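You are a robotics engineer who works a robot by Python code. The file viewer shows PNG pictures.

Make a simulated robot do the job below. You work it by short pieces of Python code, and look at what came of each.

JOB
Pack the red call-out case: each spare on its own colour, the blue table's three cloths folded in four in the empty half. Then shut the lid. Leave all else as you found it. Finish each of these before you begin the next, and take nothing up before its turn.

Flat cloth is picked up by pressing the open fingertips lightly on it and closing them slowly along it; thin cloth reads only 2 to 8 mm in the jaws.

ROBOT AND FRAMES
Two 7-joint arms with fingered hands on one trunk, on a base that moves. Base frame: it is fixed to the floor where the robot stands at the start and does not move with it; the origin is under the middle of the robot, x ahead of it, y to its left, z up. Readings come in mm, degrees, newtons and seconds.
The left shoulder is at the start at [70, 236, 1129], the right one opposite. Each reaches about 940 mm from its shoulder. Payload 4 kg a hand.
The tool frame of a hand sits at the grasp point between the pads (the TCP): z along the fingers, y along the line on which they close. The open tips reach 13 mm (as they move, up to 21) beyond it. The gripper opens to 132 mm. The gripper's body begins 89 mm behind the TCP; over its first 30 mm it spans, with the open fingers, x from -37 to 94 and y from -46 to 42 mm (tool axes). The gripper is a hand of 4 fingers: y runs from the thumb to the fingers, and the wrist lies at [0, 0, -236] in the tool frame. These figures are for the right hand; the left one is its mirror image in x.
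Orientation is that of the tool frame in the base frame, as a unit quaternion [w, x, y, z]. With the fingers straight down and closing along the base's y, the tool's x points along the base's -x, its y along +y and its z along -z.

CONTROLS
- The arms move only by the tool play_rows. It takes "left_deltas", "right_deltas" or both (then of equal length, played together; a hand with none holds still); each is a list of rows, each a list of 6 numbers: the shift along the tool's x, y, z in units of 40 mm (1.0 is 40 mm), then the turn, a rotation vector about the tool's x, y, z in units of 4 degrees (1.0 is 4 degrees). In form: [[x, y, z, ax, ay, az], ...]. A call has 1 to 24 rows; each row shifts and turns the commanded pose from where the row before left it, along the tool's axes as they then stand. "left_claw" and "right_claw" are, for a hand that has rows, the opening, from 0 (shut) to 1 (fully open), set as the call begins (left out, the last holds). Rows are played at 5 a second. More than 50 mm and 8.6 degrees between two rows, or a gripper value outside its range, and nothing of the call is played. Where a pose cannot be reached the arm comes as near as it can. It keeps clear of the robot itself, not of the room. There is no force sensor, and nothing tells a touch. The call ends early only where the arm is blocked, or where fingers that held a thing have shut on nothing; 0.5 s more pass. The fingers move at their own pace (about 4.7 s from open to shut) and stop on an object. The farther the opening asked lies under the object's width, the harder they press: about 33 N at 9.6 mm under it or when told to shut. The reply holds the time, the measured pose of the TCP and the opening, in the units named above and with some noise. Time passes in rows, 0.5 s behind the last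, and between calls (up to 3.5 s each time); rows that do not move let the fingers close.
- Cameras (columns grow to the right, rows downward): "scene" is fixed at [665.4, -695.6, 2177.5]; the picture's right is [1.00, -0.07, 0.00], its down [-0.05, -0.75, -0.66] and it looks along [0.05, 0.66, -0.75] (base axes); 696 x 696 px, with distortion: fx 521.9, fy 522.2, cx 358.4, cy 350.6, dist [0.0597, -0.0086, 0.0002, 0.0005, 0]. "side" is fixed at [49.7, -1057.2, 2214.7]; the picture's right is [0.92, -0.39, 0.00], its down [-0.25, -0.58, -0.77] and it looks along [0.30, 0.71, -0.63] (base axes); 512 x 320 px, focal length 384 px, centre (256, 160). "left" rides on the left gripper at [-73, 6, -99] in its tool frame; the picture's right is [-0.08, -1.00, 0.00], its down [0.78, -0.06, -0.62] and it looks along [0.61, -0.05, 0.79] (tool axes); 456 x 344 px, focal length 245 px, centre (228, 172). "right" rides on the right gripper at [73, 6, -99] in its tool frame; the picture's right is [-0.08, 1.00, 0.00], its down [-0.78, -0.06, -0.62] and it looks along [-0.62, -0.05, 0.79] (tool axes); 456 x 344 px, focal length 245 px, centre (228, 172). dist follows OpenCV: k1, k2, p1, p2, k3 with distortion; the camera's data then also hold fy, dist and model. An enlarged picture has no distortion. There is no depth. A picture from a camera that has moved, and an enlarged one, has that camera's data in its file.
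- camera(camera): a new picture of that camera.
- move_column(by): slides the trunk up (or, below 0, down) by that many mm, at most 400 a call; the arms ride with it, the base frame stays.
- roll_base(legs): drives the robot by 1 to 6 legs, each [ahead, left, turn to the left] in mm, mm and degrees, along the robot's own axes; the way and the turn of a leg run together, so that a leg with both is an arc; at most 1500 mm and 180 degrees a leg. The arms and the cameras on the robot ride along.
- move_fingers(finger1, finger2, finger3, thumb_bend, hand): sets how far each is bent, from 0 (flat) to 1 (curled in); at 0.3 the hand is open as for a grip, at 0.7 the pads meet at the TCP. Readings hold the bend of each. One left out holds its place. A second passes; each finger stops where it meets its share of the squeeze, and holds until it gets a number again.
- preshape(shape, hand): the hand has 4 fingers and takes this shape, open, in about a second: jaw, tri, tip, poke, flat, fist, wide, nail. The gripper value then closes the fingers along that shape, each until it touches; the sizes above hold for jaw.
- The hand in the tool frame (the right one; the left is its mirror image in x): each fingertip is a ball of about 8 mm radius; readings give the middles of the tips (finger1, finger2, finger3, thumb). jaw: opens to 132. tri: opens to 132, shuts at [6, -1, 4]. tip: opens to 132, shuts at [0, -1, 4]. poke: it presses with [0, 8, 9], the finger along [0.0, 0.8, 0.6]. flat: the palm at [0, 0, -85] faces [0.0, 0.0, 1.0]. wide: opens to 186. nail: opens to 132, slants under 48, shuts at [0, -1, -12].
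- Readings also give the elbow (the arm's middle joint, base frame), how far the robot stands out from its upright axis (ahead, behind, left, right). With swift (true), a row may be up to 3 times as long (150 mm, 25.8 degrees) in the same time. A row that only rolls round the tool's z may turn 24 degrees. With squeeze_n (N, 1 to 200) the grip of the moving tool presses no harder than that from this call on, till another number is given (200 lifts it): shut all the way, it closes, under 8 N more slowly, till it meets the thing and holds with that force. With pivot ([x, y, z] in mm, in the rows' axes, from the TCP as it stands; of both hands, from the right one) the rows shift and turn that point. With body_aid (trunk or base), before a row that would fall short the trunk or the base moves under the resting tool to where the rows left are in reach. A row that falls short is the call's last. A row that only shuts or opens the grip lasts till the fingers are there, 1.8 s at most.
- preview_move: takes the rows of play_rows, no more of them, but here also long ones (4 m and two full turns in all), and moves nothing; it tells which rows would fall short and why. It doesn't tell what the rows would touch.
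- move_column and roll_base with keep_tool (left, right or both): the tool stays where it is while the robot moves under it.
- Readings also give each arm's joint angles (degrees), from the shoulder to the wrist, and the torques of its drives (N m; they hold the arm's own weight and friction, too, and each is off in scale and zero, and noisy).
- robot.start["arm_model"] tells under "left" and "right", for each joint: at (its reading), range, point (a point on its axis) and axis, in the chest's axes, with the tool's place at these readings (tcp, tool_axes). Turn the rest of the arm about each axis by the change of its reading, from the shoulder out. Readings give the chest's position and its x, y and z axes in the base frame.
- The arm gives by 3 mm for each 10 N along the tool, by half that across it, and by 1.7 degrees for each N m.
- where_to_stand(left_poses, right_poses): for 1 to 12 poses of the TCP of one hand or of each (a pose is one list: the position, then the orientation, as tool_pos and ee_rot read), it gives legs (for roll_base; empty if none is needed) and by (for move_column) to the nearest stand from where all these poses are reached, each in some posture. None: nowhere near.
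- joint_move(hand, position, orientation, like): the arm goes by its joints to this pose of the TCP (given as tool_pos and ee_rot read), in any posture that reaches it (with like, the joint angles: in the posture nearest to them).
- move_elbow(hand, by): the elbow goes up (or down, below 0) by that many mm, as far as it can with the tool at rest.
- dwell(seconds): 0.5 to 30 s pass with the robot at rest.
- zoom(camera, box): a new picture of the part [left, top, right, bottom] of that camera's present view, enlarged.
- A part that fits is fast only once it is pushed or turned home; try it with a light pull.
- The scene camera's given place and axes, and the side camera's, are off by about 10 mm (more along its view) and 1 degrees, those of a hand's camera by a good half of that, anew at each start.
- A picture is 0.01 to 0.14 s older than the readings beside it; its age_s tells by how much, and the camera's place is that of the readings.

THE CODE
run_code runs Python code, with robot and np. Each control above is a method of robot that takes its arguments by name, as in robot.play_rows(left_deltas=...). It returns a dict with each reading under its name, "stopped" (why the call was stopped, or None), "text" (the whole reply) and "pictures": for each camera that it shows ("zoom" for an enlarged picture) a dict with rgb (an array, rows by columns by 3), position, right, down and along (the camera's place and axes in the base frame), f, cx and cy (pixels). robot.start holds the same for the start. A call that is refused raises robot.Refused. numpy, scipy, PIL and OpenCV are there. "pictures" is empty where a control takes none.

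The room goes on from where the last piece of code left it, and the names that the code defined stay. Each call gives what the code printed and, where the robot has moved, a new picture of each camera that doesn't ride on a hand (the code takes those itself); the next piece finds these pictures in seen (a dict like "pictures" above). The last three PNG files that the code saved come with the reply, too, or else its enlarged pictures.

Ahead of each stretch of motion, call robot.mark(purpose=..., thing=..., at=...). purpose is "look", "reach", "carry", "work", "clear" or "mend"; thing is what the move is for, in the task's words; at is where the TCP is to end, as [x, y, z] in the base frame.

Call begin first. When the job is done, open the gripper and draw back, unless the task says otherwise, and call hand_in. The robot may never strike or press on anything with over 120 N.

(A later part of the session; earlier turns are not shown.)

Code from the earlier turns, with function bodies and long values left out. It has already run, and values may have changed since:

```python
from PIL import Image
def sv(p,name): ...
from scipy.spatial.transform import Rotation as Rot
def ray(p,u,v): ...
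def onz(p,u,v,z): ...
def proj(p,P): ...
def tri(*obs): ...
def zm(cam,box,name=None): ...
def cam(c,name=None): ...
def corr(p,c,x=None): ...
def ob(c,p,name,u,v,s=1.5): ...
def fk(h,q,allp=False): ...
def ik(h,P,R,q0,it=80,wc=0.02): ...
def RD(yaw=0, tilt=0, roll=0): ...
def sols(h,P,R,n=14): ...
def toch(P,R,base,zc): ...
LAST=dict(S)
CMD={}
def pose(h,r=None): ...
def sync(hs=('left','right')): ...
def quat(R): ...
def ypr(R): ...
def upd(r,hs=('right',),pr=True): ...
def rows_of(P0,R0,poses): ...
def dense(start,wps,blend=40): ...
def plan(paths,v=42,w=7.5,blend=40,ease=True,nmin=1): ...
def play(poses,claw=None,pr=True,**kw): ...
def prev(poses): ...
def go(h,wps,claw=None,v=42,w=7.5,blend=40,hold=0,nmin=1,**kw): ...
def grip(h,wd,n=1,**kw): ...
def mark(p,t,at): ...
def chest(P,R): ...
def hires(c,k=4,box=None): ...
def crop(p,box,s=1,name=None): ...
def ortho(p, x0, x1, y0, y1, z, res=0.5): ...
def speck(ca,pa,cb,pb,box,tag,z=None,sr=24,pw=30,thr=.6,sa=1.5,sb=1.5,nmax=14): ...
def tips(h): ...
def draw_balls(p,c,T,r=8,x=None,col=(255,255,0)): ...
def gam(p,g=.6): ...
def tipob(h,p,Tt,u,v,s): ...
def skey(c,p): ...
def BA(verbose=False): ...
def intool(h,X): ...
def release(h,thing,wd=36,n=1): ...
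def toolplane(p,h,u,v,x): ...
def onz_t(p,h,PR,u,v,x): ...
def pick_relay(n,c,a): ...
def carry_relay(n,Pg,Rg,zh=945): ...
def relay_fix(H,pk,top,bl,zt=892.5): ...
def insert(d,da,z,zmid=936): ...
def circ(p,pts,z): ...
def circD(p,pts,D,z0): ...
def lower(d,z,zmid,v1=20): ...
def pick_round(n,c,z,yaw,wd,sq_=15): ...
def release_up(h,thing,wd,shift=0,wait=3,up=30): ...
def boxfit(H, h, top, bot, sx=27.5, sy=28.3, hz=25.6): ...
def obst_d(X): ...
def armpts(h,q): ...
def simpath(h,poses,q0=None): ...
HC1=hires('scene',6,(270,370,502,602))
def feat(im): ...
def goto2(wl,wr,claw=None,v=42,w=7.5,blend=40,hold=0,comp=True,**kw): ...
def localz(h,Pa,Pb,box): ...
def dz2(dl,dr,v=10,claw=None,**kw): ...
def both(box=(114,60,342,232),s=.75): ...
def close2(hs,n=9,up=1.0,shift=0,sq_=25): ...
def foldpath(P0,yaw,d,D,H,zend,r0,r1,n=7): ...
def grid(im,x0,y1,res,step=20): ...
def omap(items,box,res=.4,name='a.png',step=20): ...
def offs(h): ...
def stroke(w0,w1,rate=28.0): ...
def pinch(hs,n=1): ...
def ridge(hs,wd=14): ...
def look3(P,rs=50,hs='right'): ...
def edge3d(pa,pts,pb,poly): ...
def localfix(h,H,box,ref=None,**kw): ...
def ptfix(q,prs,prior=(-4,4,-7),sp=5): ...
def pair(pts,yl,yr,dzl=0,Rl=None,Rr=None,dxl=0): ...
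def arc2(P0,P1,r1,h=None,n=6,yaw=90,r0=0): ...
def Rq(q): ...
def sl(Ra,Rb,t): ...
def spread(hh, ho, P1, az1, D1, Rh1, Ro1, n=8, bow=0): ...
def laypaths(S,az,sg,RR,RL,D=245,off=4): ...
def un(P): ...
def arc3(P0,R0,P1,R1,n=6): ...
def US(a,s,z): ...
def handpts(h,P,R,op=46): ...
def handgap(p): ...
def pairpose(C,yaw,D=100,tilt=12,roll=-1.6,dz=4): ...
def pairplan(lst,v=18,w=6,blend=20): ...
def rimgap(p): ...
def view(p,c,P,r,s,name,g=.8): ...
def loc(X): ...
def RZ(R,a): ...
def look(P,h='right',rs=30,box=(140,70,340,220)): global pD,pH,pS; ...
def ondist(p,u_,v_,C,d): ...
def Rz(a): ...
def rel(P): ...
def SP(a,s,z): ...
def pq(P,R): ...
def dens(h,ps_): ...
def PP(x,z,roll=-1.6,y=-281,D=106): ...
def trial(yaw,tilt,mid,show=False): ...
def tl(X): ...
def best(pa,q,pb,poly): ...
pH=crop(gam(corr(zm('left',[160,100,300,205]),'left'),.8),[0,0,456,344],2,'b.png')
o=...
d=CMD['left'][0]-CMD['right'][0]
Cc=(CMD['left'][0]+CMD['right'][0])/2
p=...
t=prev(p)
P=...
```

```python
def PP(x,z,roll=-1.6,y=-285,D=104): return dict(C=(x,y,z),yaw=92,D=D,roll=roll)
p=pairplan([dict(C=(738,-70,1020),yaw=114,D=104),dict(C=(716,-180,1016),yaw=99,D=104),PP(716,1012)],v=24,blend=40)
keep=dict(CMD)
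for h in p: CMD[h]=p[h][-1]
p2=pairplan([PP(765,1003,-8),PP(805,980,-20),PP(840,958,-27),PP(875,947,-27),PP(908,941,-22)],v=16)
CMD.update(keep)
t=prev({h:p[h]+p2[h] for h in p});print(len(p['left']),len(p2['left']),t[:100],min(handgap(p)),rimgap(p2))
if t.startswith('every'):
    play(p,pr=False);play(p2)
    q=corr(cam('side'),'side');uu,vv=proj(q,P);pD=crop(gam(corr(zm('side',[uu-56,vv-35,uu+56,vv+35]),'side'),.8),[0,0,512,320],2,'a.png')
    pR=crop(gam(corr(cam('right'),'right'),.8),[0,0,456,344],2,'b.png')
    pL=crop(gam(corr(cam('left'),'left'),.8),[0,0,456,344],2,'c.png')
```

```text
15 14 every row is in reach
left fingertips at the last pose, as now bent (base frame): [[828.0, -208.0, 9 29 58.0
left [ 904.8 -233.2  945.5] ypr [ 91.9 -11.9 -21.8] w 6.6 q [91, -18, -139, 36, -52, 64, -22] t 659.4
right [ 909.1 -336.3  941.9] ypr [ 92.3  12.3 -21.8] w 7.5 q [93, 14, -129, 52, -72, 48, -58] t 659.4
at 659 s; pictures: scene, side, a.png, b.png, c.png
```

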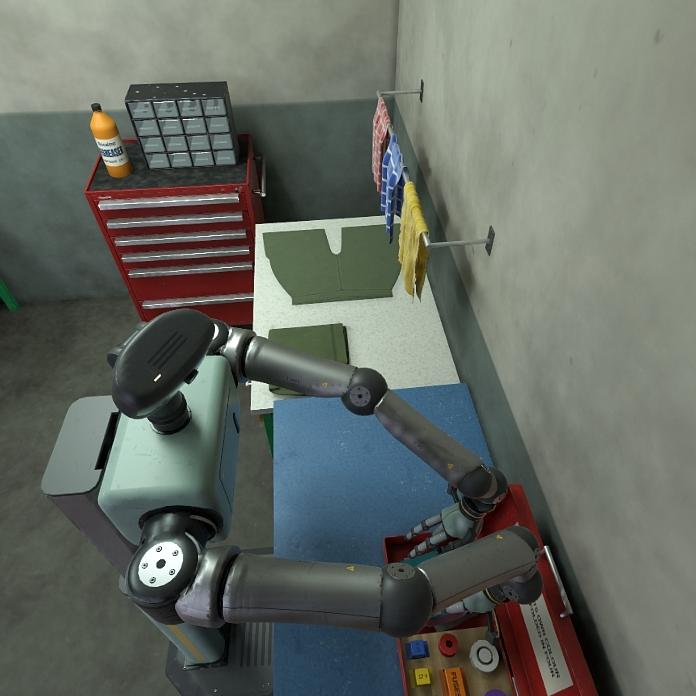

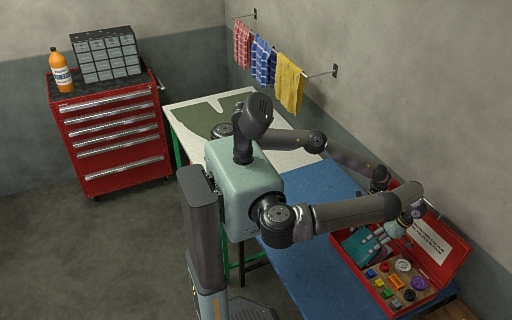

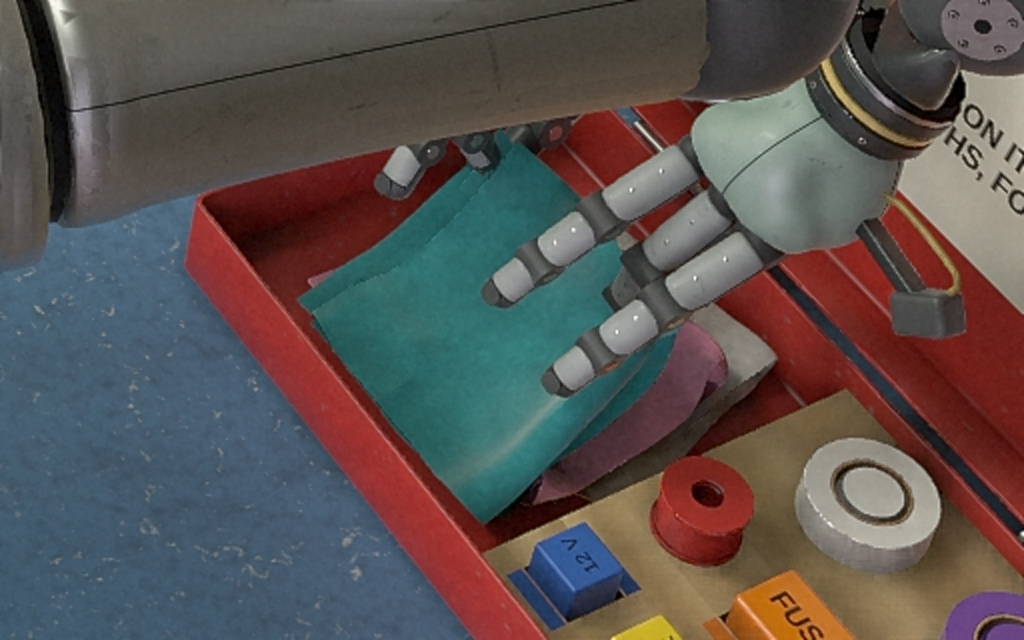

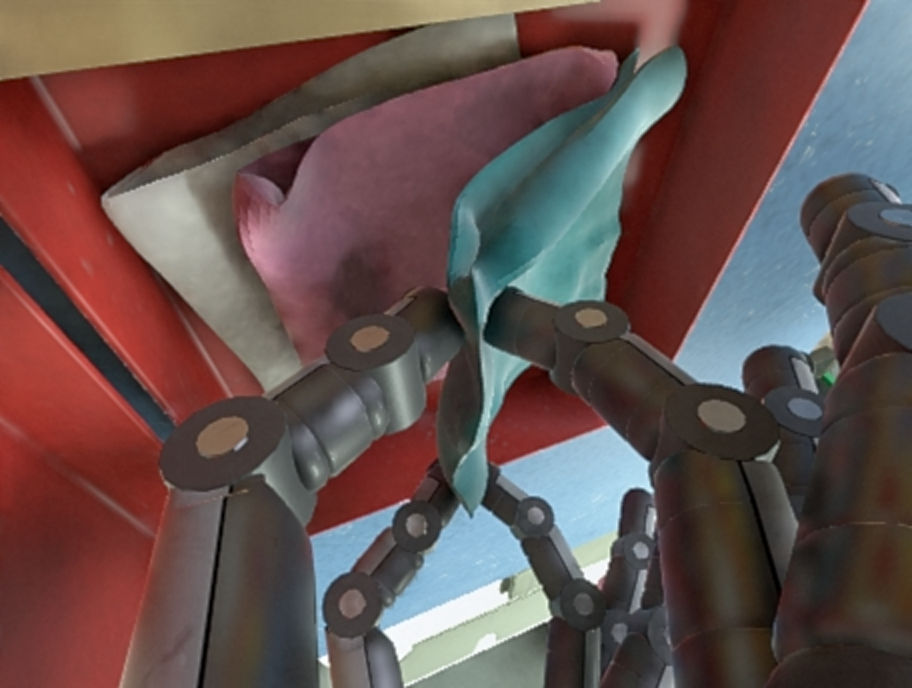

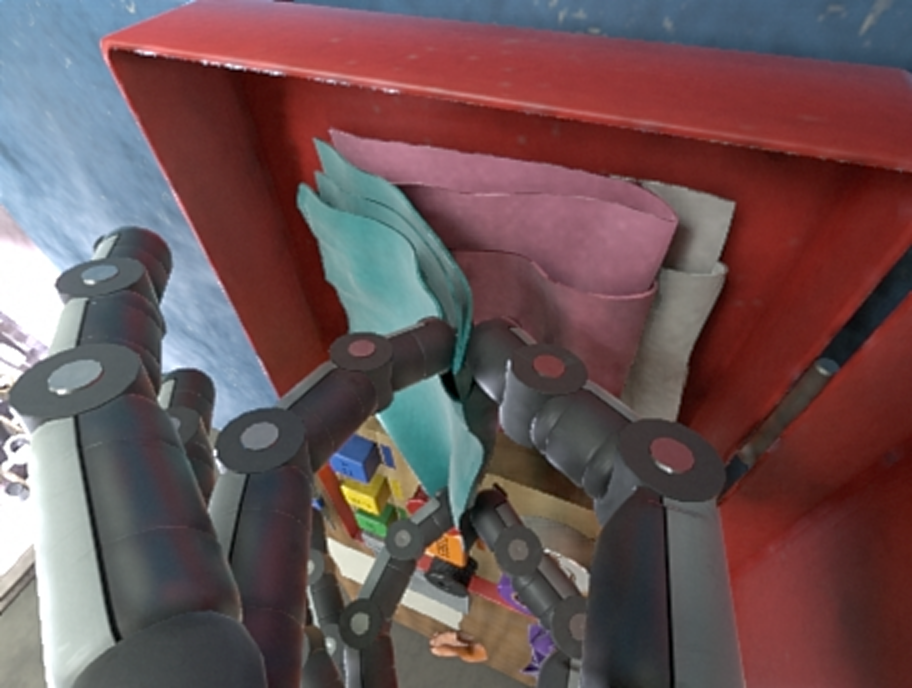

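```python
p=pairplan([PP(918,931,-13),PP(924,921,-5)],v=8,w=5);t=prev(p);print(t[:60])
mark('carry','teal cloth',[926,-337,921])
play(p)
pD=crop(gam(corr(zm('side',[uu-56,vv-35,uu+56,vv+35]),'side'),.8),[0,0,512,320],2,'a.png')
pR=crop(gam(corr(cam('right'),'right'),.8),[0,0,456,344],2,'b.png')
pL=crop(gam(corr(cam('left'),'left'),.8),[0,0,456,344],2,'c.png')
```

```text
every row is in reach
left fingertips at the last pose, as n
left [ 920.1 -232.9  926.1] ypr [ 91.7 -12.   -4.9] w 6.6 q [93, -5, -122, 60, -52, 27, -16] t 661.5
right [ 924.5 -336.6  922.1] ypr [92.  12.4 -4.9] w 7.5 q [93, 30, -117, 76, -60, 20, -44] t 661.5
  off by left [-2.1  0.1  1.1]
at 662 s; pictures: scene, side, a.png, b.png, c.png
```

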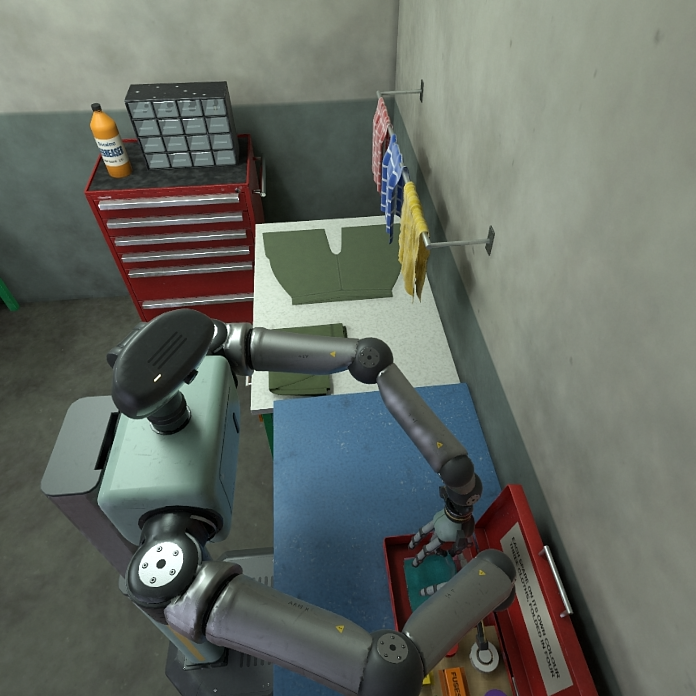

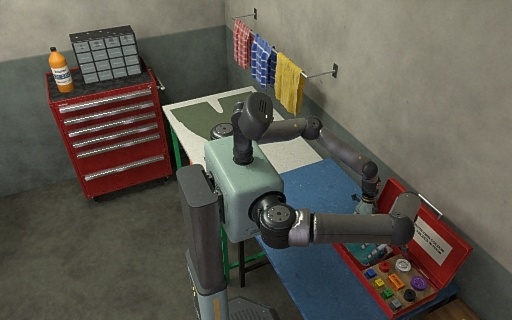

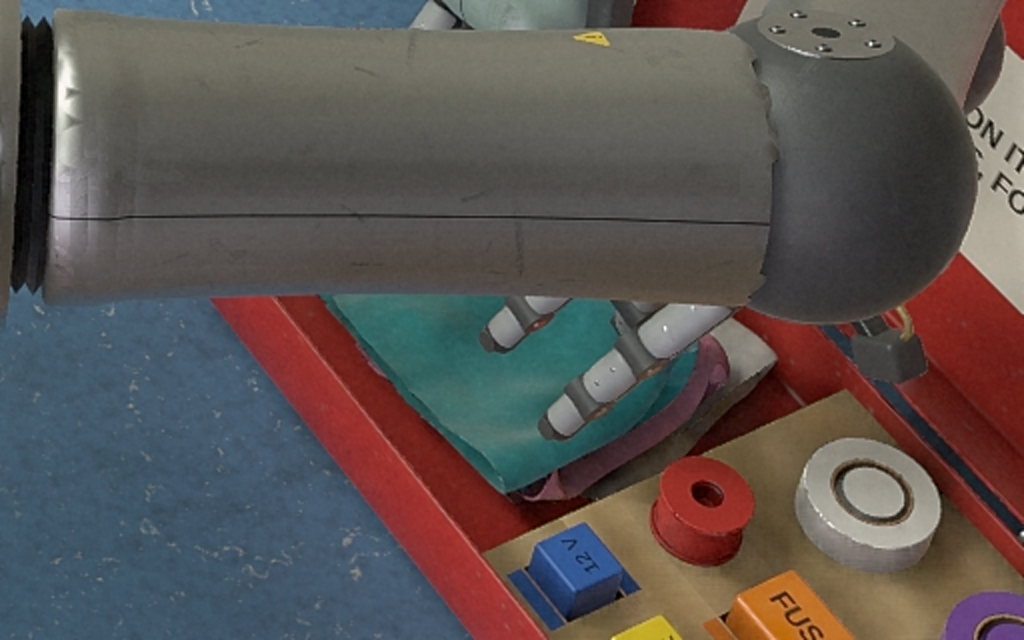

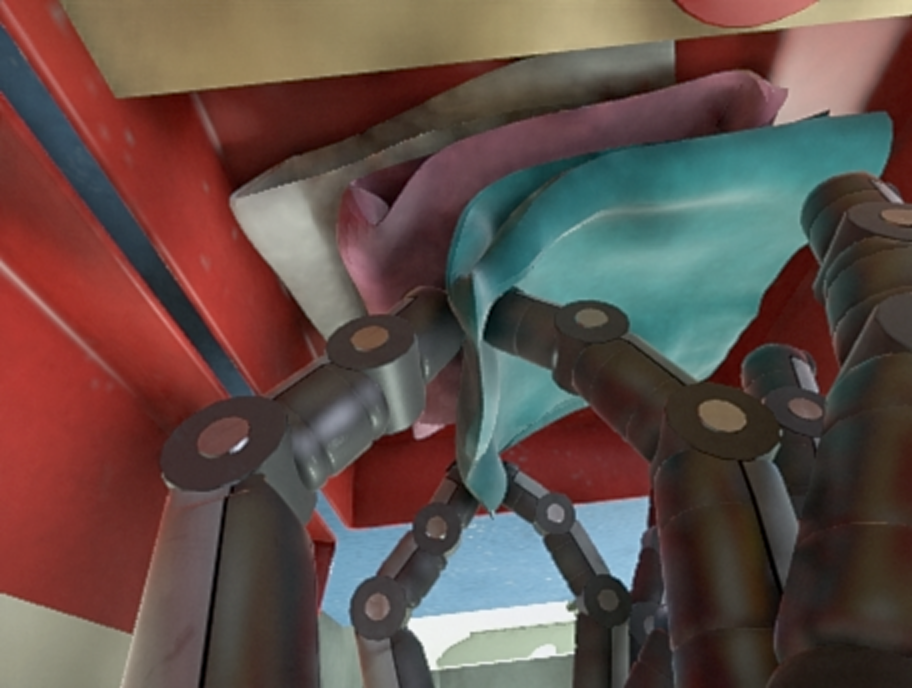

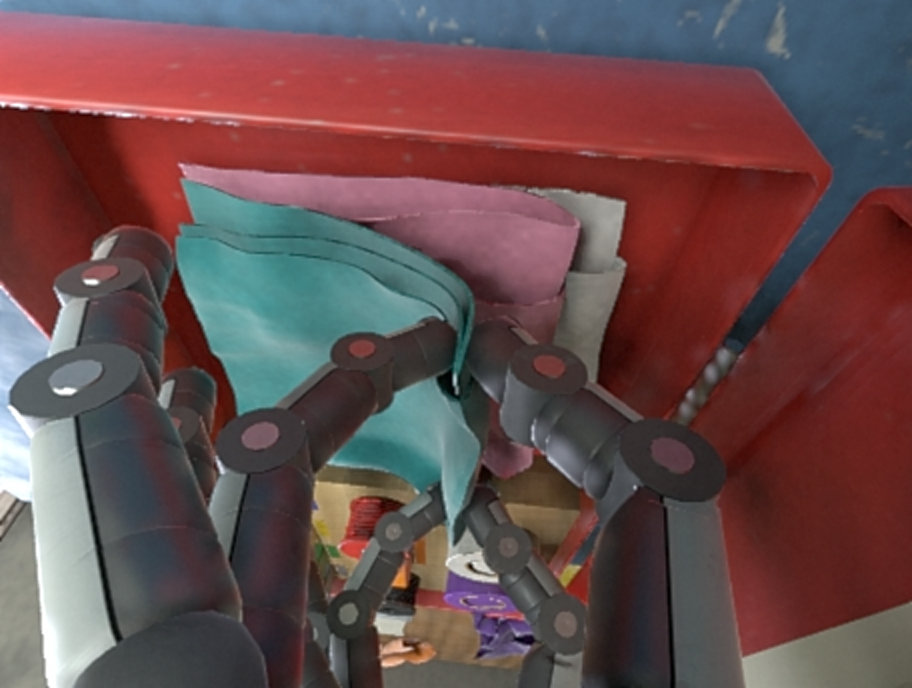

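```python
mark('clear','teal cloth',[895,-355,1025])
sq=[(925,921,-5),(926,921,-5),(927,922,-4),(929,924,-3),(931,927,-2),(933,932,0),(934,942,0),(932,958,0),(925,980,0),(912,1003,0),(893,1025,0)]
ps=[pairpose((x,-285,z),92,104+max(0,min(36,(z-945)*.5)),roll=r) for x,z,r in sq]
p={'left':[q[0] for q in ps],'right':[q[1] for q in ps]};t=prev(p);print(t[:100])
if t.startswith('every'):
    play(p,{'left':42,'right':42})
    pD=crop(gam(corr(zm('side',[uu-56,vv-35,uu+56,vv+35]),'side'),.8),[0,0,512,320],2,'a.png')
    pR=crop(gam(corr(cam('right'),'right'),.8),[0,0,456,344],2,'b.png')
    pL=crop(gam(corr(cam('left'),'left'),.8),[0,0,456,344],2,'c.png')
```

```text
every row is in reach
left fingertips at the last pose, as now bent (base frame): [[808.0, -196.0, 1
left [ 887.9 -215.3 1030.6] ypr [ 92.  -12.1   0. ] w 40.7 q [105, 6, -113, 84, -58, 18, -6] t 664.7
right [ 892.7 -354.6 1026.7] ypr [92.2 12.3  0.1] w 41.4 q [105, 42, -113, 96, -65, 17, -37] t 664.7
  off by left [-2.7 -0.3  1.6]
  off by right [-2.7  0.4  1.7]
at 665 s; pictures: scene, side, a.png, b.png, c.png
```

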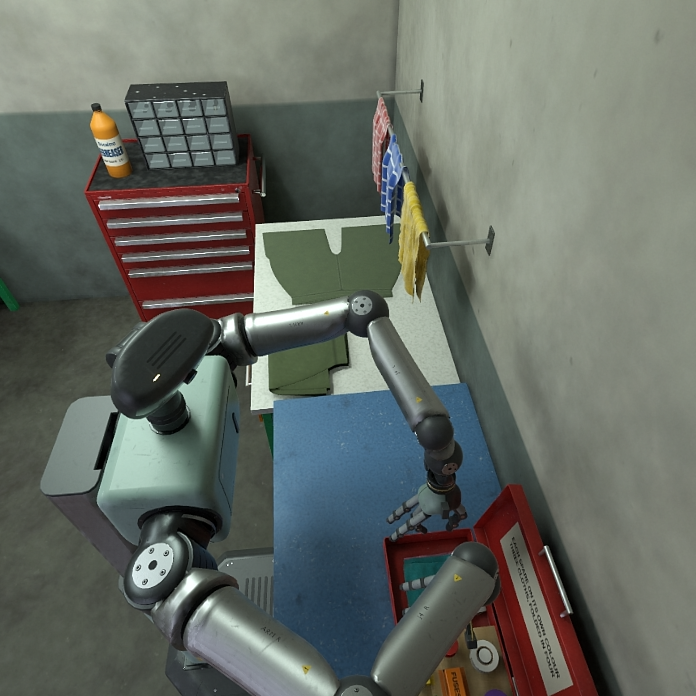

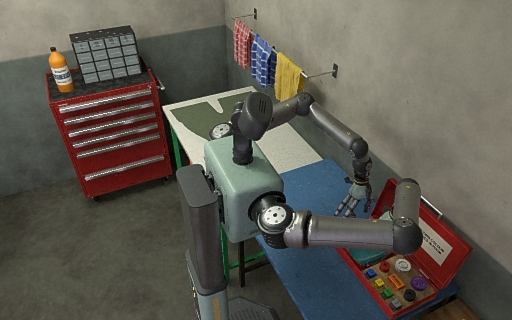

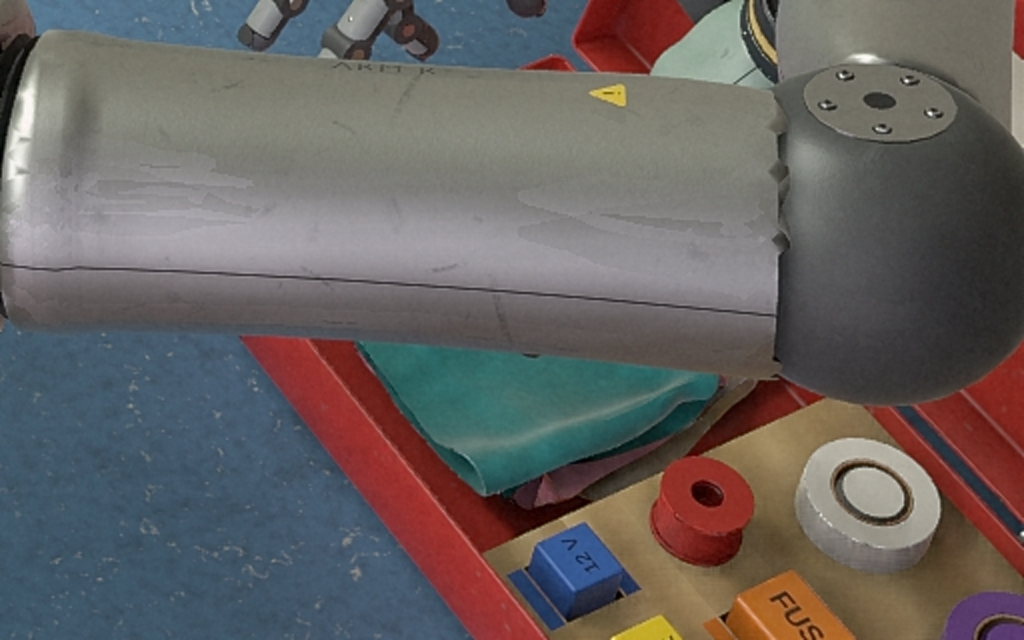

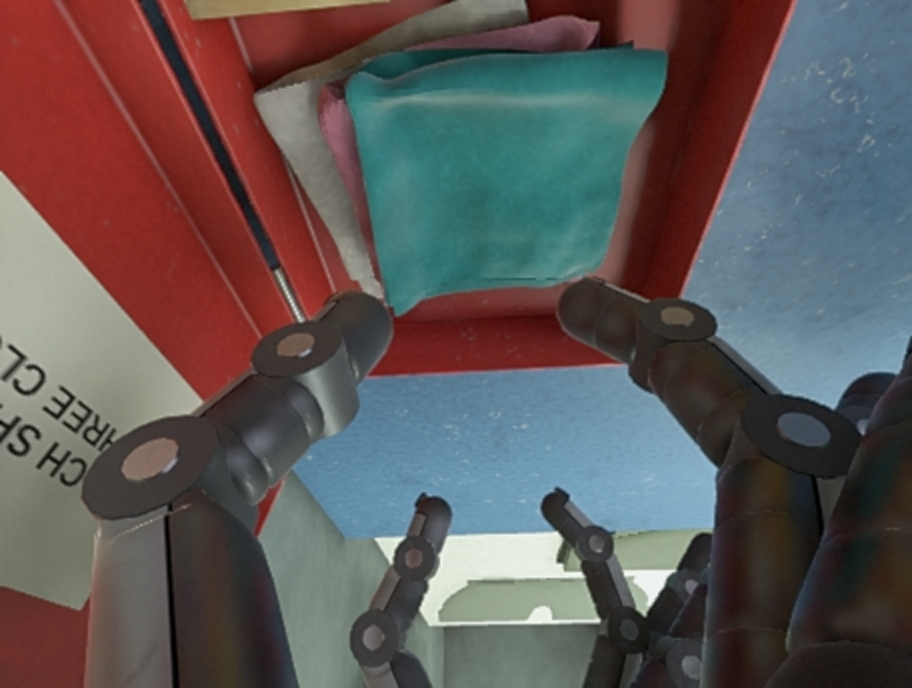

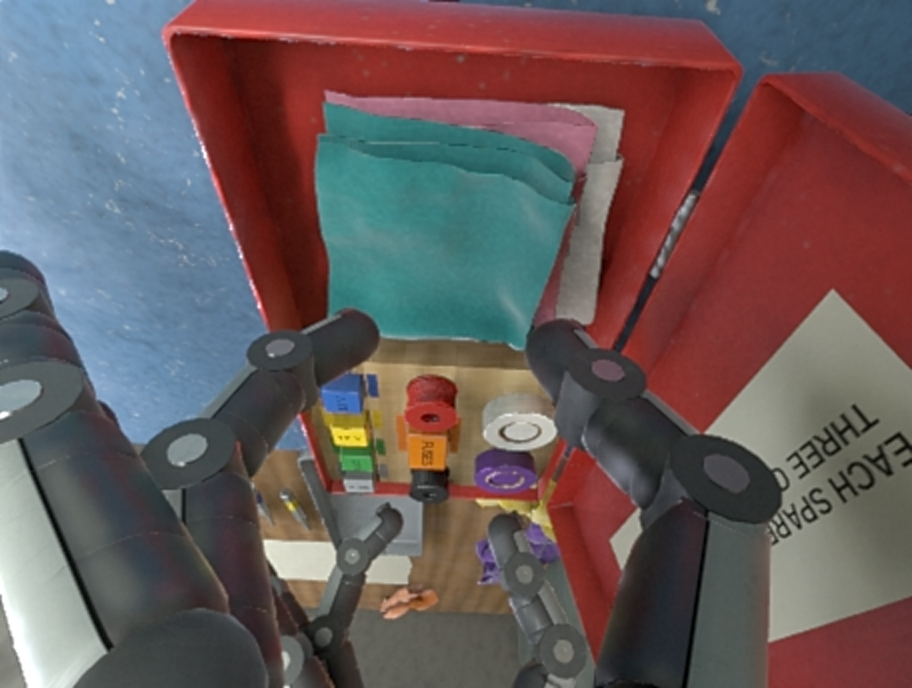

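```python
print('teal far-right',tri((pR,347,75),(pL,527,349)),'near-right',tri((pR,666,52),(pD,487,495)),'far-left',tri((pR,397,316),(pL,574,203)))
Hc=np.array([1064,-378,1150.])
q=corr(cam('scene'),'scene');a_,b_=proj(q,Hc);pS=corr(zm('scene',[a_-45,b_-45,a_+45,b_+45]),'scene');sv(gam(pS,.8),'a.png')
q=corr(cam('side'),'side');a_,b_=proj(q,Hc);pD2=crop(gam(corr(zm('side',[a_-32,b_-20,a_+32,b_+20]),'side'),.8),[0,0,512,320],2,'b.png')
print('hinge1 via hands',tri((pR,302,322),(pL,696,194)),tri((pR,277,268),(pL,656,276)))
pS1=view(HC1,'scene',[990,-380,960],480,1,'c.png')
```

```text
teal far-right (array([ 943.9, -363.1,  900.4]), [4.9, 4.9]) near-right (array([ 811.5, -364.4,  892.8]), [0.7, 0.7]) far-left (array([ 939.4, -237.2,  916.2]), [4.3, 4.3])
hinge1 via hands (array([ 997.1, -229.1,  911.4]), [3.2, 3.2]) (array([ 996.1, -276.2,  915.8]), [3.6, 3.6])
at 665 s; pictures: a.png, b.png, c.png
```

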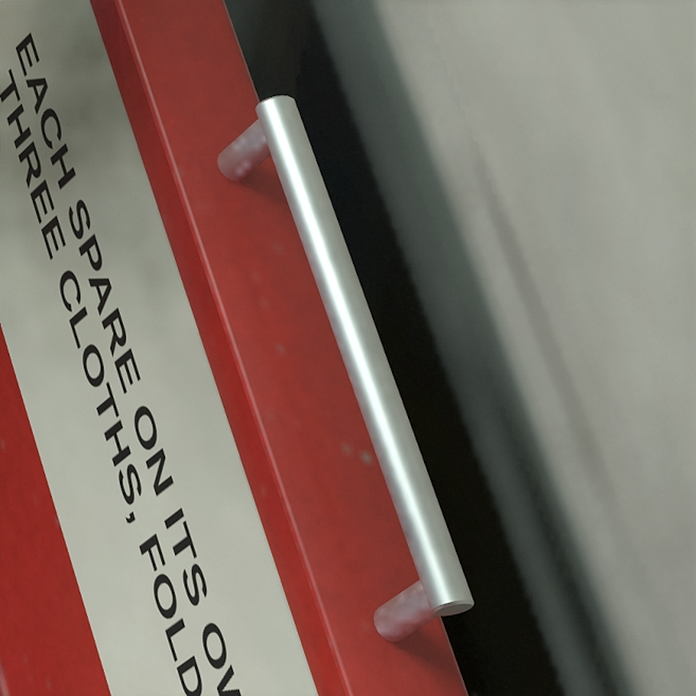

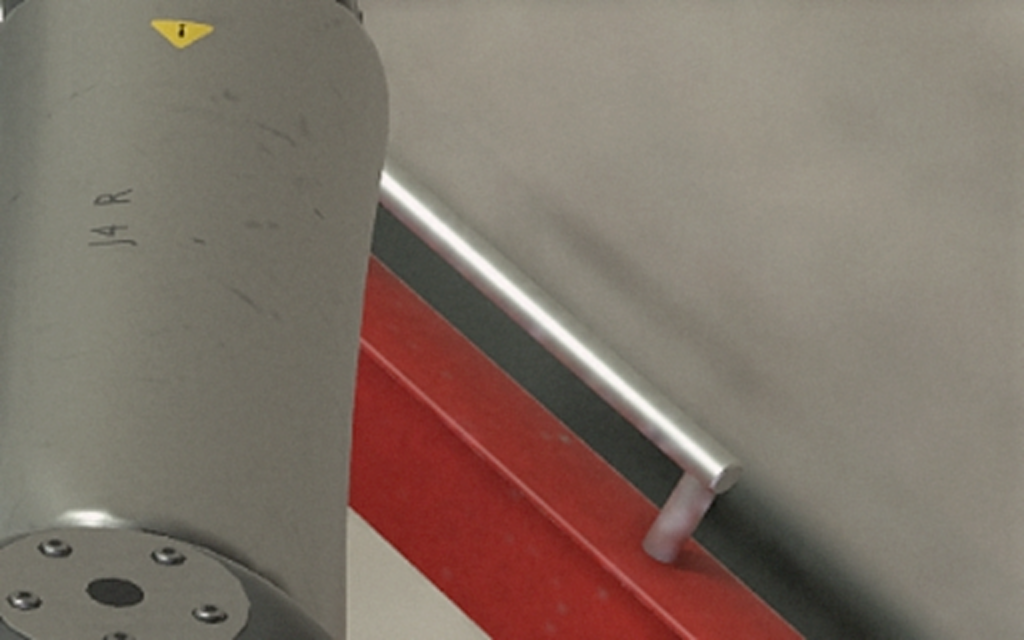

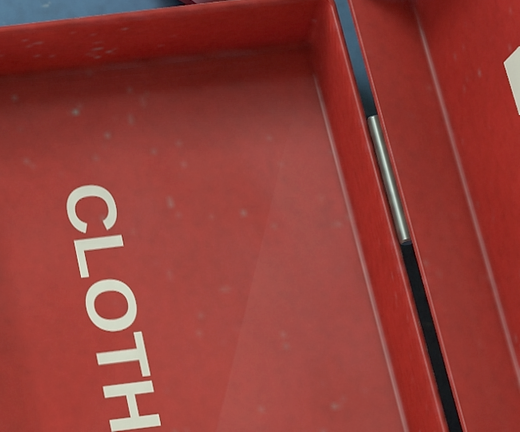

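```python
Be,e=tri((pS,454,608),(pD2,727,478));print('bar near end',Be,e)
print('post foot',tri((pS,390,626),(pD2,660,552)))
X,e=best(pS,(276,101),pD2,[(727,478),(385,180),(300,106)]);print('bar far end',X,e);Bf=X
print('post foot far',onz(pS,233,165,tri((pS,390,626),(pD2,660,552))[0][2]))
print('bar dia',np.linalg.norm(onz(pS,433,613,Be[2])-onz(pS,473,603,Be[2])))
hb=hires('side',4,(330,190,458,270)) ;
pD3=crop(gam(corr(zm('side',[385,255,449,295]),'side'),.8),[0,0,512,320],2,'b.png')
c0=robot.start['pictures']['scene']['rgb'][470:696,480:610].astype(float);c1=cam('scene')['rgb'][470:696,480:610].astype(float)
Image.fromarray(np.hstack([c0,c1]).astype(np.uint8)).resize((1040,904),Image.LANCZOS).save('a.png')
print('hinge1 scene',onz(pS1,373,116,912),onz(pS1,406,243,912))
```

```text
bar near end [1066.3 -438.  1156. ] [0.0, 0.0]
post foot (array([1060.4, -433.9, 1129. ]), [0.1, 0.1])
bar far end [1063.1 -318.8 1154.6] [0.0, 0.0]
post foot far [1056.9 -324.4 1129. ]
bar dia 9.998555426629865
hinge1 scene [ 994.1 -229.7  912. ] [ 995.4 -279.9  912. ]
at 665 s; pictures: b.png, a.png
```

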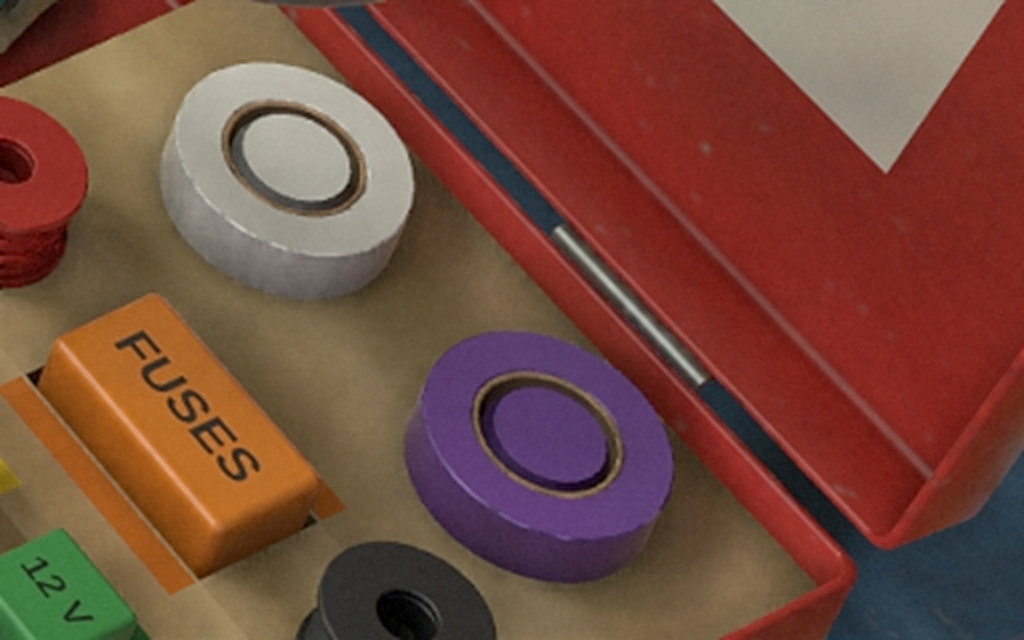

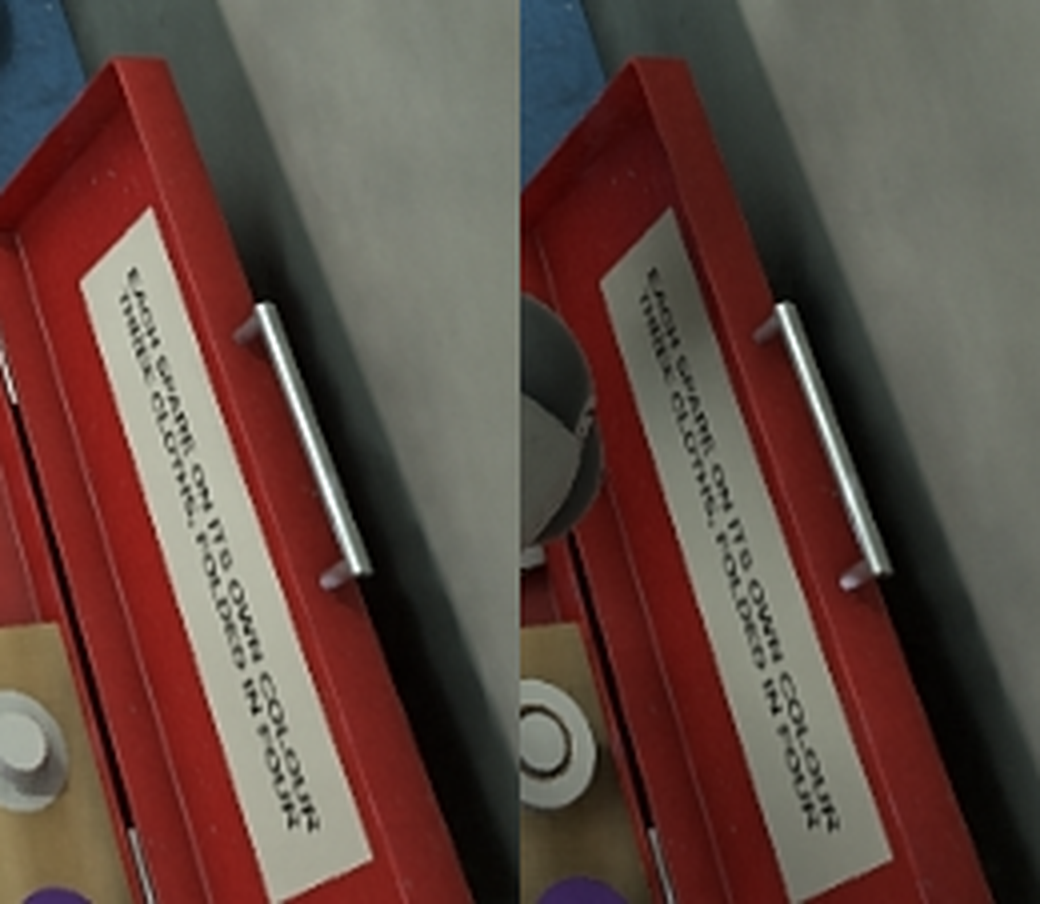

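```python
pz=corr(zm('scene',[490,646,540,696]),'scene');sv(gam(pz,.8),'a.png')
h1=np.array([994.7,-254.8,912]);h2=(onz(pD3,558,229,912)+onz(pD3,703,383,912))/2;print('hinge2',onz(pD3,558,229,912),onz(pD3,703,383,912))
ax=(h1-h2)/np.linalg.norm(h1-h2);print('axis',ax.round(3),np.degrees(np.arctan2(ax[1],ax[0])))
Bc=(Be+Bf)/2;H0=h1+ax*((Bc-h1)@ax);print(Bc,H0,np.linalg.norm(Bc-H0))
def lidpose(th,roll,zb=4):
    B=H0+Rot.from_rotvec(-ax*np.radians(th)).apply(Bc-H0);R=RD(92,0,roll);return B-R[:,2]*zb,R
arc=[lidpose(th,20+36*th/101.5) for th in np.linspace(0,101.5,16)];print(arc[0][0],arc[-1][0])
for dx in (-70,-90,-110):
    d=plan({'right':[(arc[0][0]+[-70,0,40]-[dx,0,0],arc[0][1])]+[(P-[dx,0,0],R) for P,R in arc]},v=40,w=8)['right'];res=simpath('right',d)
    print(dx,round(max(e for q,e,m in res),1),[int(m) for q,e,m in res],[int(q[3]) for q,e,m in res])
```

```text
hinge2 [1003.1 -484.1  912. ] [1004.7 -532.6  912. ]
axis [-0.  1.  0.] 92.0800998110497
[1064.7 -378.4 1155.3] [ 999.3 -380.7  912. ] 251.94008466447391
[1063.3 -378.4 1159.1] [ 744.7 -390.   929.9]
-70 0.0 [17, 15, 14, 13, 12, 12, 13, 15, 15, 14, 15, 15, 15, 17, 10, 6, 5, 6, 12, 15] [93, 90, 86, 82, 77, 71, 61, 46, 63, 80, 95, 107, 118, 126, 133, 137, 138, 137, 131, 128]
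-90 0.0 [17, 15, 14, 13, 13, 12, 13, 15, 15, 14, 15, 15, 16, 17, 15, 10, 8, 9, 14, 17] [92, 88, 84, 79, 73, 66, 56, 37, 49, 71, 87, 100, 112, 121, 128, 133, 135, 134, 129, 126]
-110 0.0 [17, 15, 14, 13, 13, 13, 13, 14, 0, 20, 18, 18, 18, 19, 20, 18, 13, 11, 12, 16, 19] [92, 88, 83, 77, 71, 64, 55, 37, 20, 50, 70, 86, 99, 110, 118, 125, 130, 132, 131, 127, 124]
at 665 s; pictures: a.png
```

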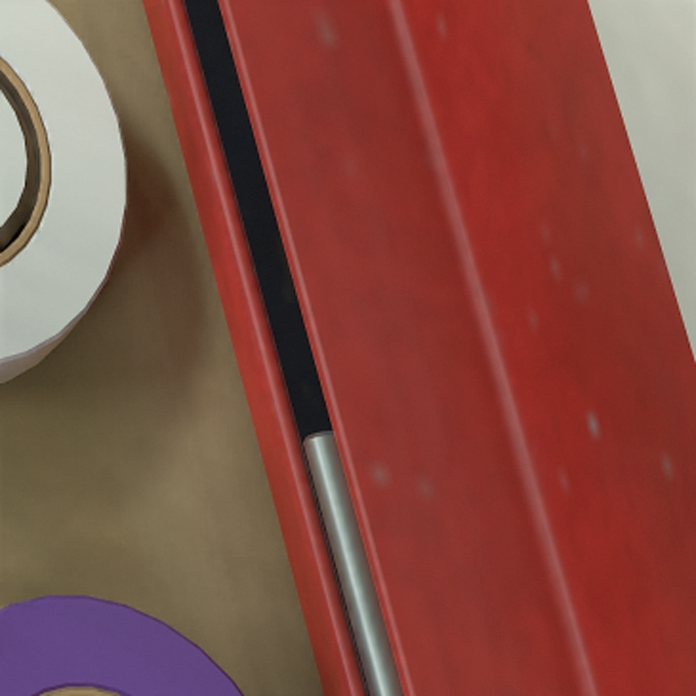

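```python
import inspect
print(CMD)
print(H0,Bc,ax)
p=robot.camera(camera='scene')
from PIL import Image
Image.fromarray(p['pictures']['scene']['rgb']).save('a.png')
p=robot.camera(camera='side')
Image.fromarray(p['pictures']['side']['rgb']).save('b.png')
print(p['text'][:1500])
```

```text
{'left': (array([ 890.6, -215. , 1029. ]), array([[ 0. , -1. ,  0. ],
       [-1. , -0. , -0.2],
       [ 0.2,  0. , -1. ]])), 'right': (array([ 895.4, -355. , 1025. ]), array([[ 0. , -1. , -0. ],
       [-1. , -0. ,  0.2],
       [-0.2,  0. , -1. ]]))}
[ 999.3 -380.7  912. ] [1064.7 -378.4 1155.3] [-0.  1.  0.]
taken
at 665 s; pictures: a.png, b.png
```

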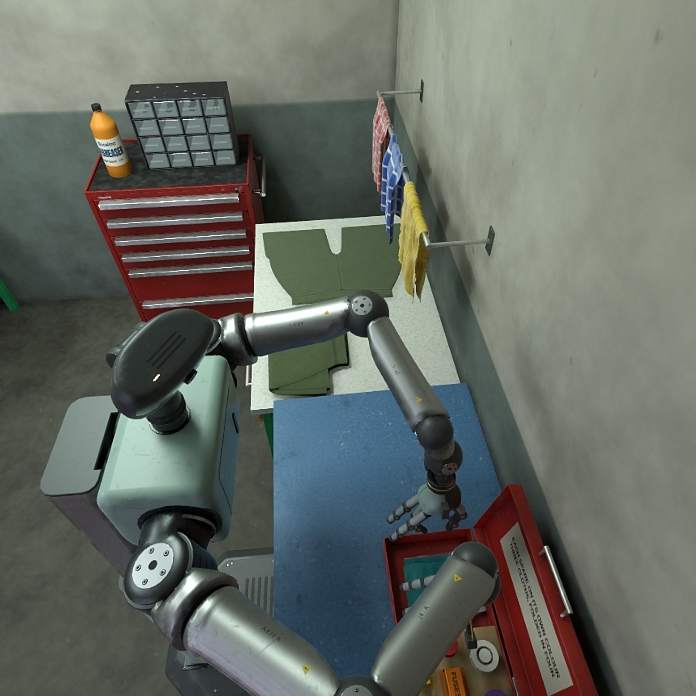

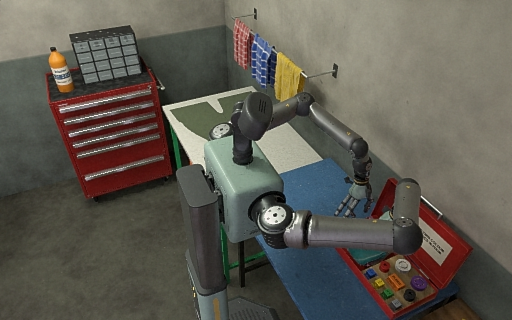

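```python
P0,R0_=lidpose(0,20)
mark('reach','lid of the red call-out case',P0)
r=robot.roll_base(legs=[[-80,0,0]]);upd(r,('left','right'));sync()
r=robot.preshape(shape='jaw',hand='right');upd(r,('right',));sync(('right',))
print(r['text'][:1500])
Ppre=P0-R0_[:,2]*70
pl=plan({'left':[((700,-20,1090),RD(60,-6)),((600,170,1080),RD(30,0))],'right':[((900,-372,1200),RD(92,4,14)),(Ppre,R0_)]},v=40)
print(len(pl['left']),prev(pl))
```

```text
left [ 806.2 -215.4 1031. ] ypr [ 91.8 -12.1   0.2] w 40.7 q [105, 6, -113, 84, -58, 18, -7] t 666.4
right [ 810.8 -354.6 1027.5] ypr [92.2 12.4  0.2] w 41.4 q [104, 42, -113, 96, -65, 17, -37] t 666.4
right [ 813.4 -354.5 1025.8] ypr [92.1 12.4 -0. ] w 131.1 q [104, 42, -113, 96, -65, 17, -37] t 667.3
time: 667.3
left_tool_pos: [808.9, -215.1, 1029.6]
left_ee_rot: [0.073, 0.715, -0.691, 0.077]
left_width: 40.7
left_shape: tip
left_bend: [0.01, 0.57, 0.01, 0.58]
left_fingertips: [[-23.5, 101.9, -11.9], [-0.2, 29.3, 4.9], [22.5, 102.4, -12.6], [-0.3, -29.8, 4.0]]
left_joint angles: [104.6, 6.1, -113.0, 83.9, -57.5, 18.2, -6.6]
left_joint torques: [20.15, 1.33, 6.67, -2.65, 0.42, 0.1, -0.15]
left_elbow: [664.1, 92.9, 1419.1]
right_tool_pos: [813.4, -354.5, 1025.8]
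right_ee_rot: [-0.075, 0.716, -0.69, -0.078]
right_width: 131.1
right_shape: jaw
right_bend: [0.3, 0.31, 0.29, 0.32]
right_fingertips: [[23.0, 73.9, 4.6], [0.0, 73.0, 5.4], [-22.3, 74.4, 5.8], [-0.3, -71.8, 5.3]]
right_joint angles: [104.5, 42.2, -113.3, 96.2, -65.4, 16.6, -36.9]
right_joint torques: [22.26, -0.82, 9.59, -0.72, 0.37, 0.15, 0.09]
right_elbow: [594.0, -598.1, 1399.9]
trunk travel left (down, up): [-822.0, 118.0]
robot x, y, heading: [253.6, -151.7, 0.2]
stands out: [650.0, 290.0, 320.0, 530.0]
chest position: [259.7, -151.9, 1342.8]
chest axes: [[1.0, -0.0007, -0.0047], [0.0008, 1.0, 0.0011], [0.0047, -0.0011, 1.0]]
13 every row is in reach
left fingertips at the last pose, as now bent (base frame): [[570.0, 270.0, 1091.0], [586.0, 195.0, 1074.0], [530.0, 246.0, 1091.0], [616.0, 144.0, 1075.0]]
right fingertips at the last pose, as now bent (base frame): [[971.0, -405.0, 1196.0], [973.0, -382.0, 1195.0], [969.0, -359.0, 1194.0], [1108.0, -377.0, 1246.0]]
at 667 s; pictures: scene, side
```

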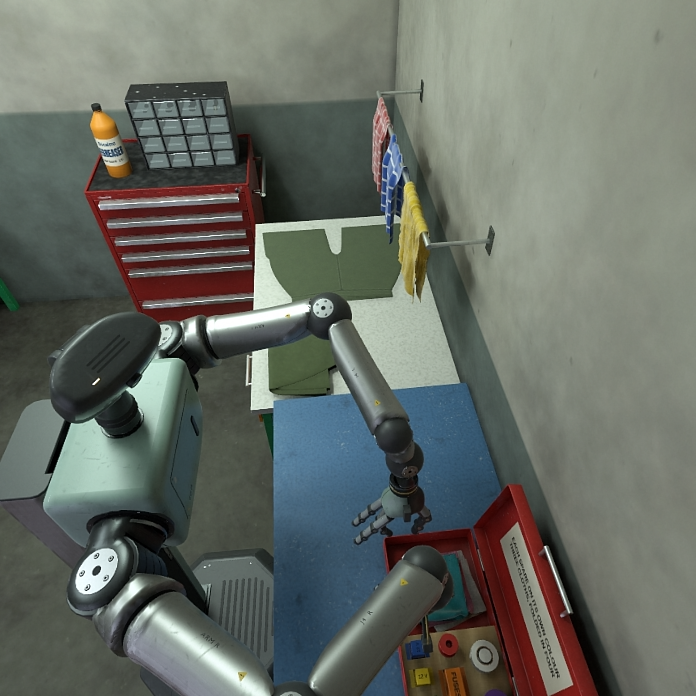

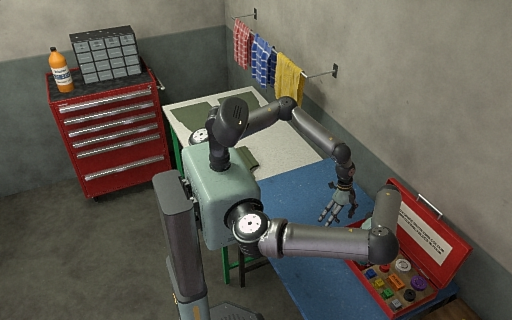

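```python
sync()
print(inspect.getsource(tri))
qs=corr(cam('scene'),'scene');qd=corr(cam('side'),'side')
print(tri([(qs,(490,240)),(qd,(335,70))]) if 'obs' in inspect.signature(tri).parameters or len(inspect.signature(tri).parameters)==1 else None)
arc=[lidpose(th,20+36*th/101.5) for th in np.linspace(0,101.5,16)]
pl=plan({'left':[((700,-20,1090),RD(60,-6)),((600,170,1080),RD(30,0))],'right':[((890,-372,1200),RD(92,4,14)),(Ppre,R0_)]},v=32)
o=simpath('right',pl['right']+[(P0,R0_)]+arc)
for q,e,m in o: print(np.round(q).astype(int),np.round(e,1),np.round(m,1))
print(handgap(pl))
o=simpath('left',pl['left']);print(np.round(o[-1][0]),o[-1][1:])
print(robot.start['arm_model']['right']['joints'] if 'joints' in robot.start['arm_model']['right'] else '')
```

```text
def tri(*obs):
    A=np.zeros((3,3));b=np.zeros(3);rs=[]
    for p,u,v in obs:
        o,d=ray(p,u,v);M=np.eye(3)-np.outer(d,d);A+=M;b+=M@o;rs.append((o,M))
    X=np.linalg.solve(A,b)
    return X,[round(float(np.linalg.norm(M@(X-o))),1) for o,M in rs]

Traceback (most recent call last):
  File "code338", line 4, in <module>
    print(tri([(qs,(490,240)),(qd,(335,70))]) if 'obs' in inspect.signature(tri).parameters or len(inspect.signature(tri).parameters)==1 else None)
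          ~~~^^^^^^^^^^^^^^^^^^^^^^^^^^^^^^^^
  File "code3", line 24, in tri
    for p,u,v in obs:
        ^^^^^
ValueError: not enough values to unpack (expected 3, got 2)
at 667 s; pictures: none, as the robot has not moved
```

```python
print(tri((qs,490,240),(qd,335,70)),tri((qs,421,91),(qd,255,14)))
arc=[lidpose(th,20+36*th/101.5) for th in np.linspace(0,101.5,16)]
pl=plan({'left':[((700,-20,1090),RD(60,-6)),((600,170,1080),RD(30,0))],'right':[((890,-372,1200),RD(92,4,14)),(Ppre,R0_)]},v=32)
o=simpath('right',pl['right']+[(P0,R0_)]+arc)
for q,e,m in o: print(np.round(q).astype(int),np.round(e,1),np.round(m,1))
print(handgap(pl))
o=simpath('left',pl['left']);print(np.round(o[-1][0]),o[-1][1:])
print(prev({'right':[pl['right'][4],pl['right'][8],pl['right'][-1],(P0,R0_)]+arc[1:]}))
```

```text
(array([1093.1,  388. , 1361.5]), [1.1, 1.1]) (array([1061. , 1314. , 1355.9]), [1.7, 1.7])
[ 105   42 -112   95  -67   16  -38] 0.0 17.2
[ 107   42 -111   95  -69   16  -37] 0.0 15.2
[ 110   41 -111   95  -70   16  -37] 0.0 13.8
[ 113   40 -111   94  -71   17  -37] 0.0 12.6
[ 116   39 -112   93  -72   17  -37] 0.0 11.7
[ 119   38 -113   92  -73   17  -38] 0.0 10.9
[ 121   37 -113   90  -74   18  -38] 0.0 10.5
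[ 122   35 -115   86  -73   18  -40] 0.0 10.6
[ 123   32 -116   82  -73   19  -42] 0.0 11.0
[ 122   29 -117   76  -72   20  -44] 0.0 11.6
[ 121   26 -118   70  -72   21  -47] 0.0 12.0
[ 120   23 -119   63  -72   22  -51] 0.0 12.3
[ 118   19 -120   55  -72   24  -54] 0.0 12.4
[ 116   14 -122   44  -72   27  -59] 0.0 12.4
[ 115   11 -123   39  -72   29  -61] 0.0 12.2
[ 107    7 -126   29  -67   30  -62] 0.0 17.5
[ 106    7 -125   29  -67   29  -63] 0.0 17.0
[ 109   21 -110   53  -70   11  -57] 0.0 14.1
[ 110   29 -106   69  -70    3  -51] 0.0 13.8
[ 110   35 -105   82  -70   -2  -45] 0.0 14.2
[ 111   41 -105   93  -69   -7  -40] 0.0 14.7
[ 111   45 -105  103  -69  -12  -36] 0.0 15.2
[ 111   49 -105  112  -68  -17  -32] 0.0 15.7
[ 109   53 -105  119  -68  -23  -29] 0.0 16.4
[ 107   56 -105  126  -67  -29  -27] 0.0 17.3
[ 103   59 -106  131  -65  -37  -26] 0.0 13.3
[  97   61 -106  134  -62  -45  -28] 0.0 9.5
[  90   64 -106  137  -54  -53  -35] 0.0 7.3
[  80   69 -106  137  -33  -61  -55] 0.0 6.5
[  70   70 -114  136    8  -63  -91] 0.0 7.6
[  60   66 -117  133   41  -60 -117] 0.0 11.1
[  50   62 -115  128   54  -54 -128] 0.0 16.2
[82, 112, 146, 180, 209, 239, 271, 304, 337, 373, 412, 453, 495, 539, 559]
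[ 128.   72. -121.  141.  -84.   11.  -83.] (np.float64(4.0564081565550545), np.float64(0.0))
every row is in reach
right fingertips at the last pose, as now bent (base frame): [[708.0, -414.0, 866.0], [709.0, -391.0, 867.0], [707.0, -368.0, 864.0], [788.0, -388.0, 987.0]]
at 667 s; pictures: scene, side
```

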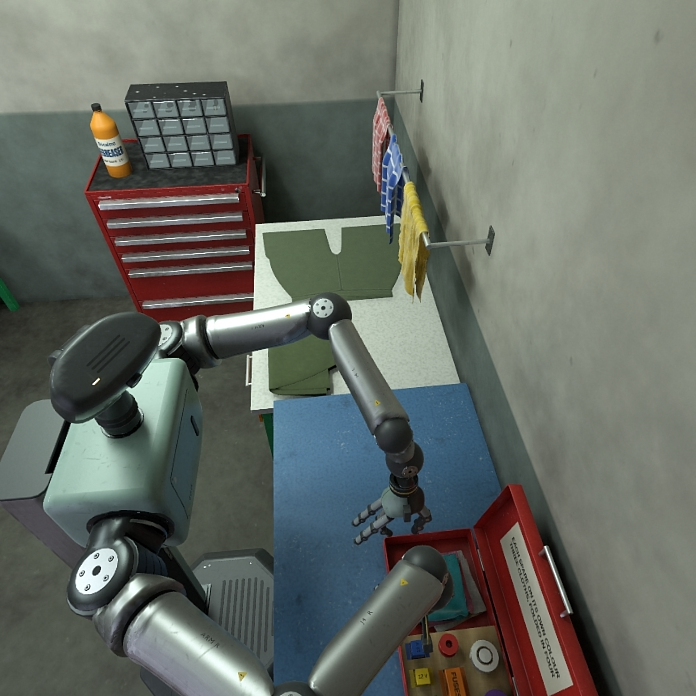

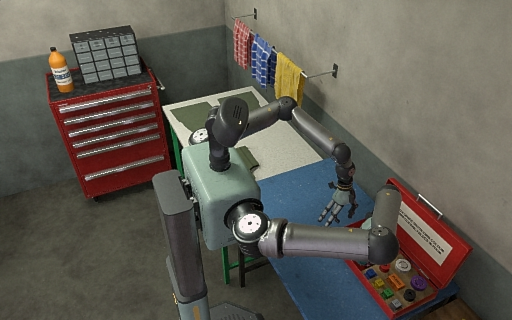

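```python
Ppre=P0-R0_[:,2]*60
pl=plan({'left':[((760,70,1085),RD(78,-10))],'right':[((880,-372,1205),RD(92,4,14)),(Ppre,R0_)]},v=27)
print(len(pl['right']),min(handgap(pl)),[ (np.round(q).astype(int).tolist(),round(e,1),round(m,1)) for q,e,m in simpath('left',pl['left'])[-1:]])
t=prev(pl);print(t)
if t.startswith('every'):
    mark('reach','lid of the red call-out case',P0)
    play(pl,{'right':28})
    print(tips('right'))
    look(Bc,'right',rs=45,box=(100,40,380,250))
    hR=corr(cam('right'),'right');print(proj(hR,[Bc-ax*60,Bc,Bc+ax*60]))
    print(proj(pH,[Bc-ax*60,Bc,Bc+ax*60]),proj(pS,[Bc-ax*60,Bc,Bc+ax*60]),proj(pD,[Bc-ax*60,Bc,Bc+ax*60]))
```

```text
Traceback (most recent call last):
  File "code340", line 2, in <module>
    pl=plan({'left':[((760,70,1085),RD(78,-10))],'right':[((880,-372,1205),RD(92,4,14)),(Ppre,R0_)]},v=27)
  File "code12", line 44, in plan
    c=ch if c is None else np.maximum(c,ch)
                           ~~~~~~~~~~^^^^^^
ValueError: operands could not be broadcast together with shapes (200,) (400,)
at 667 s; pictures: none, as the robot has not moved
```

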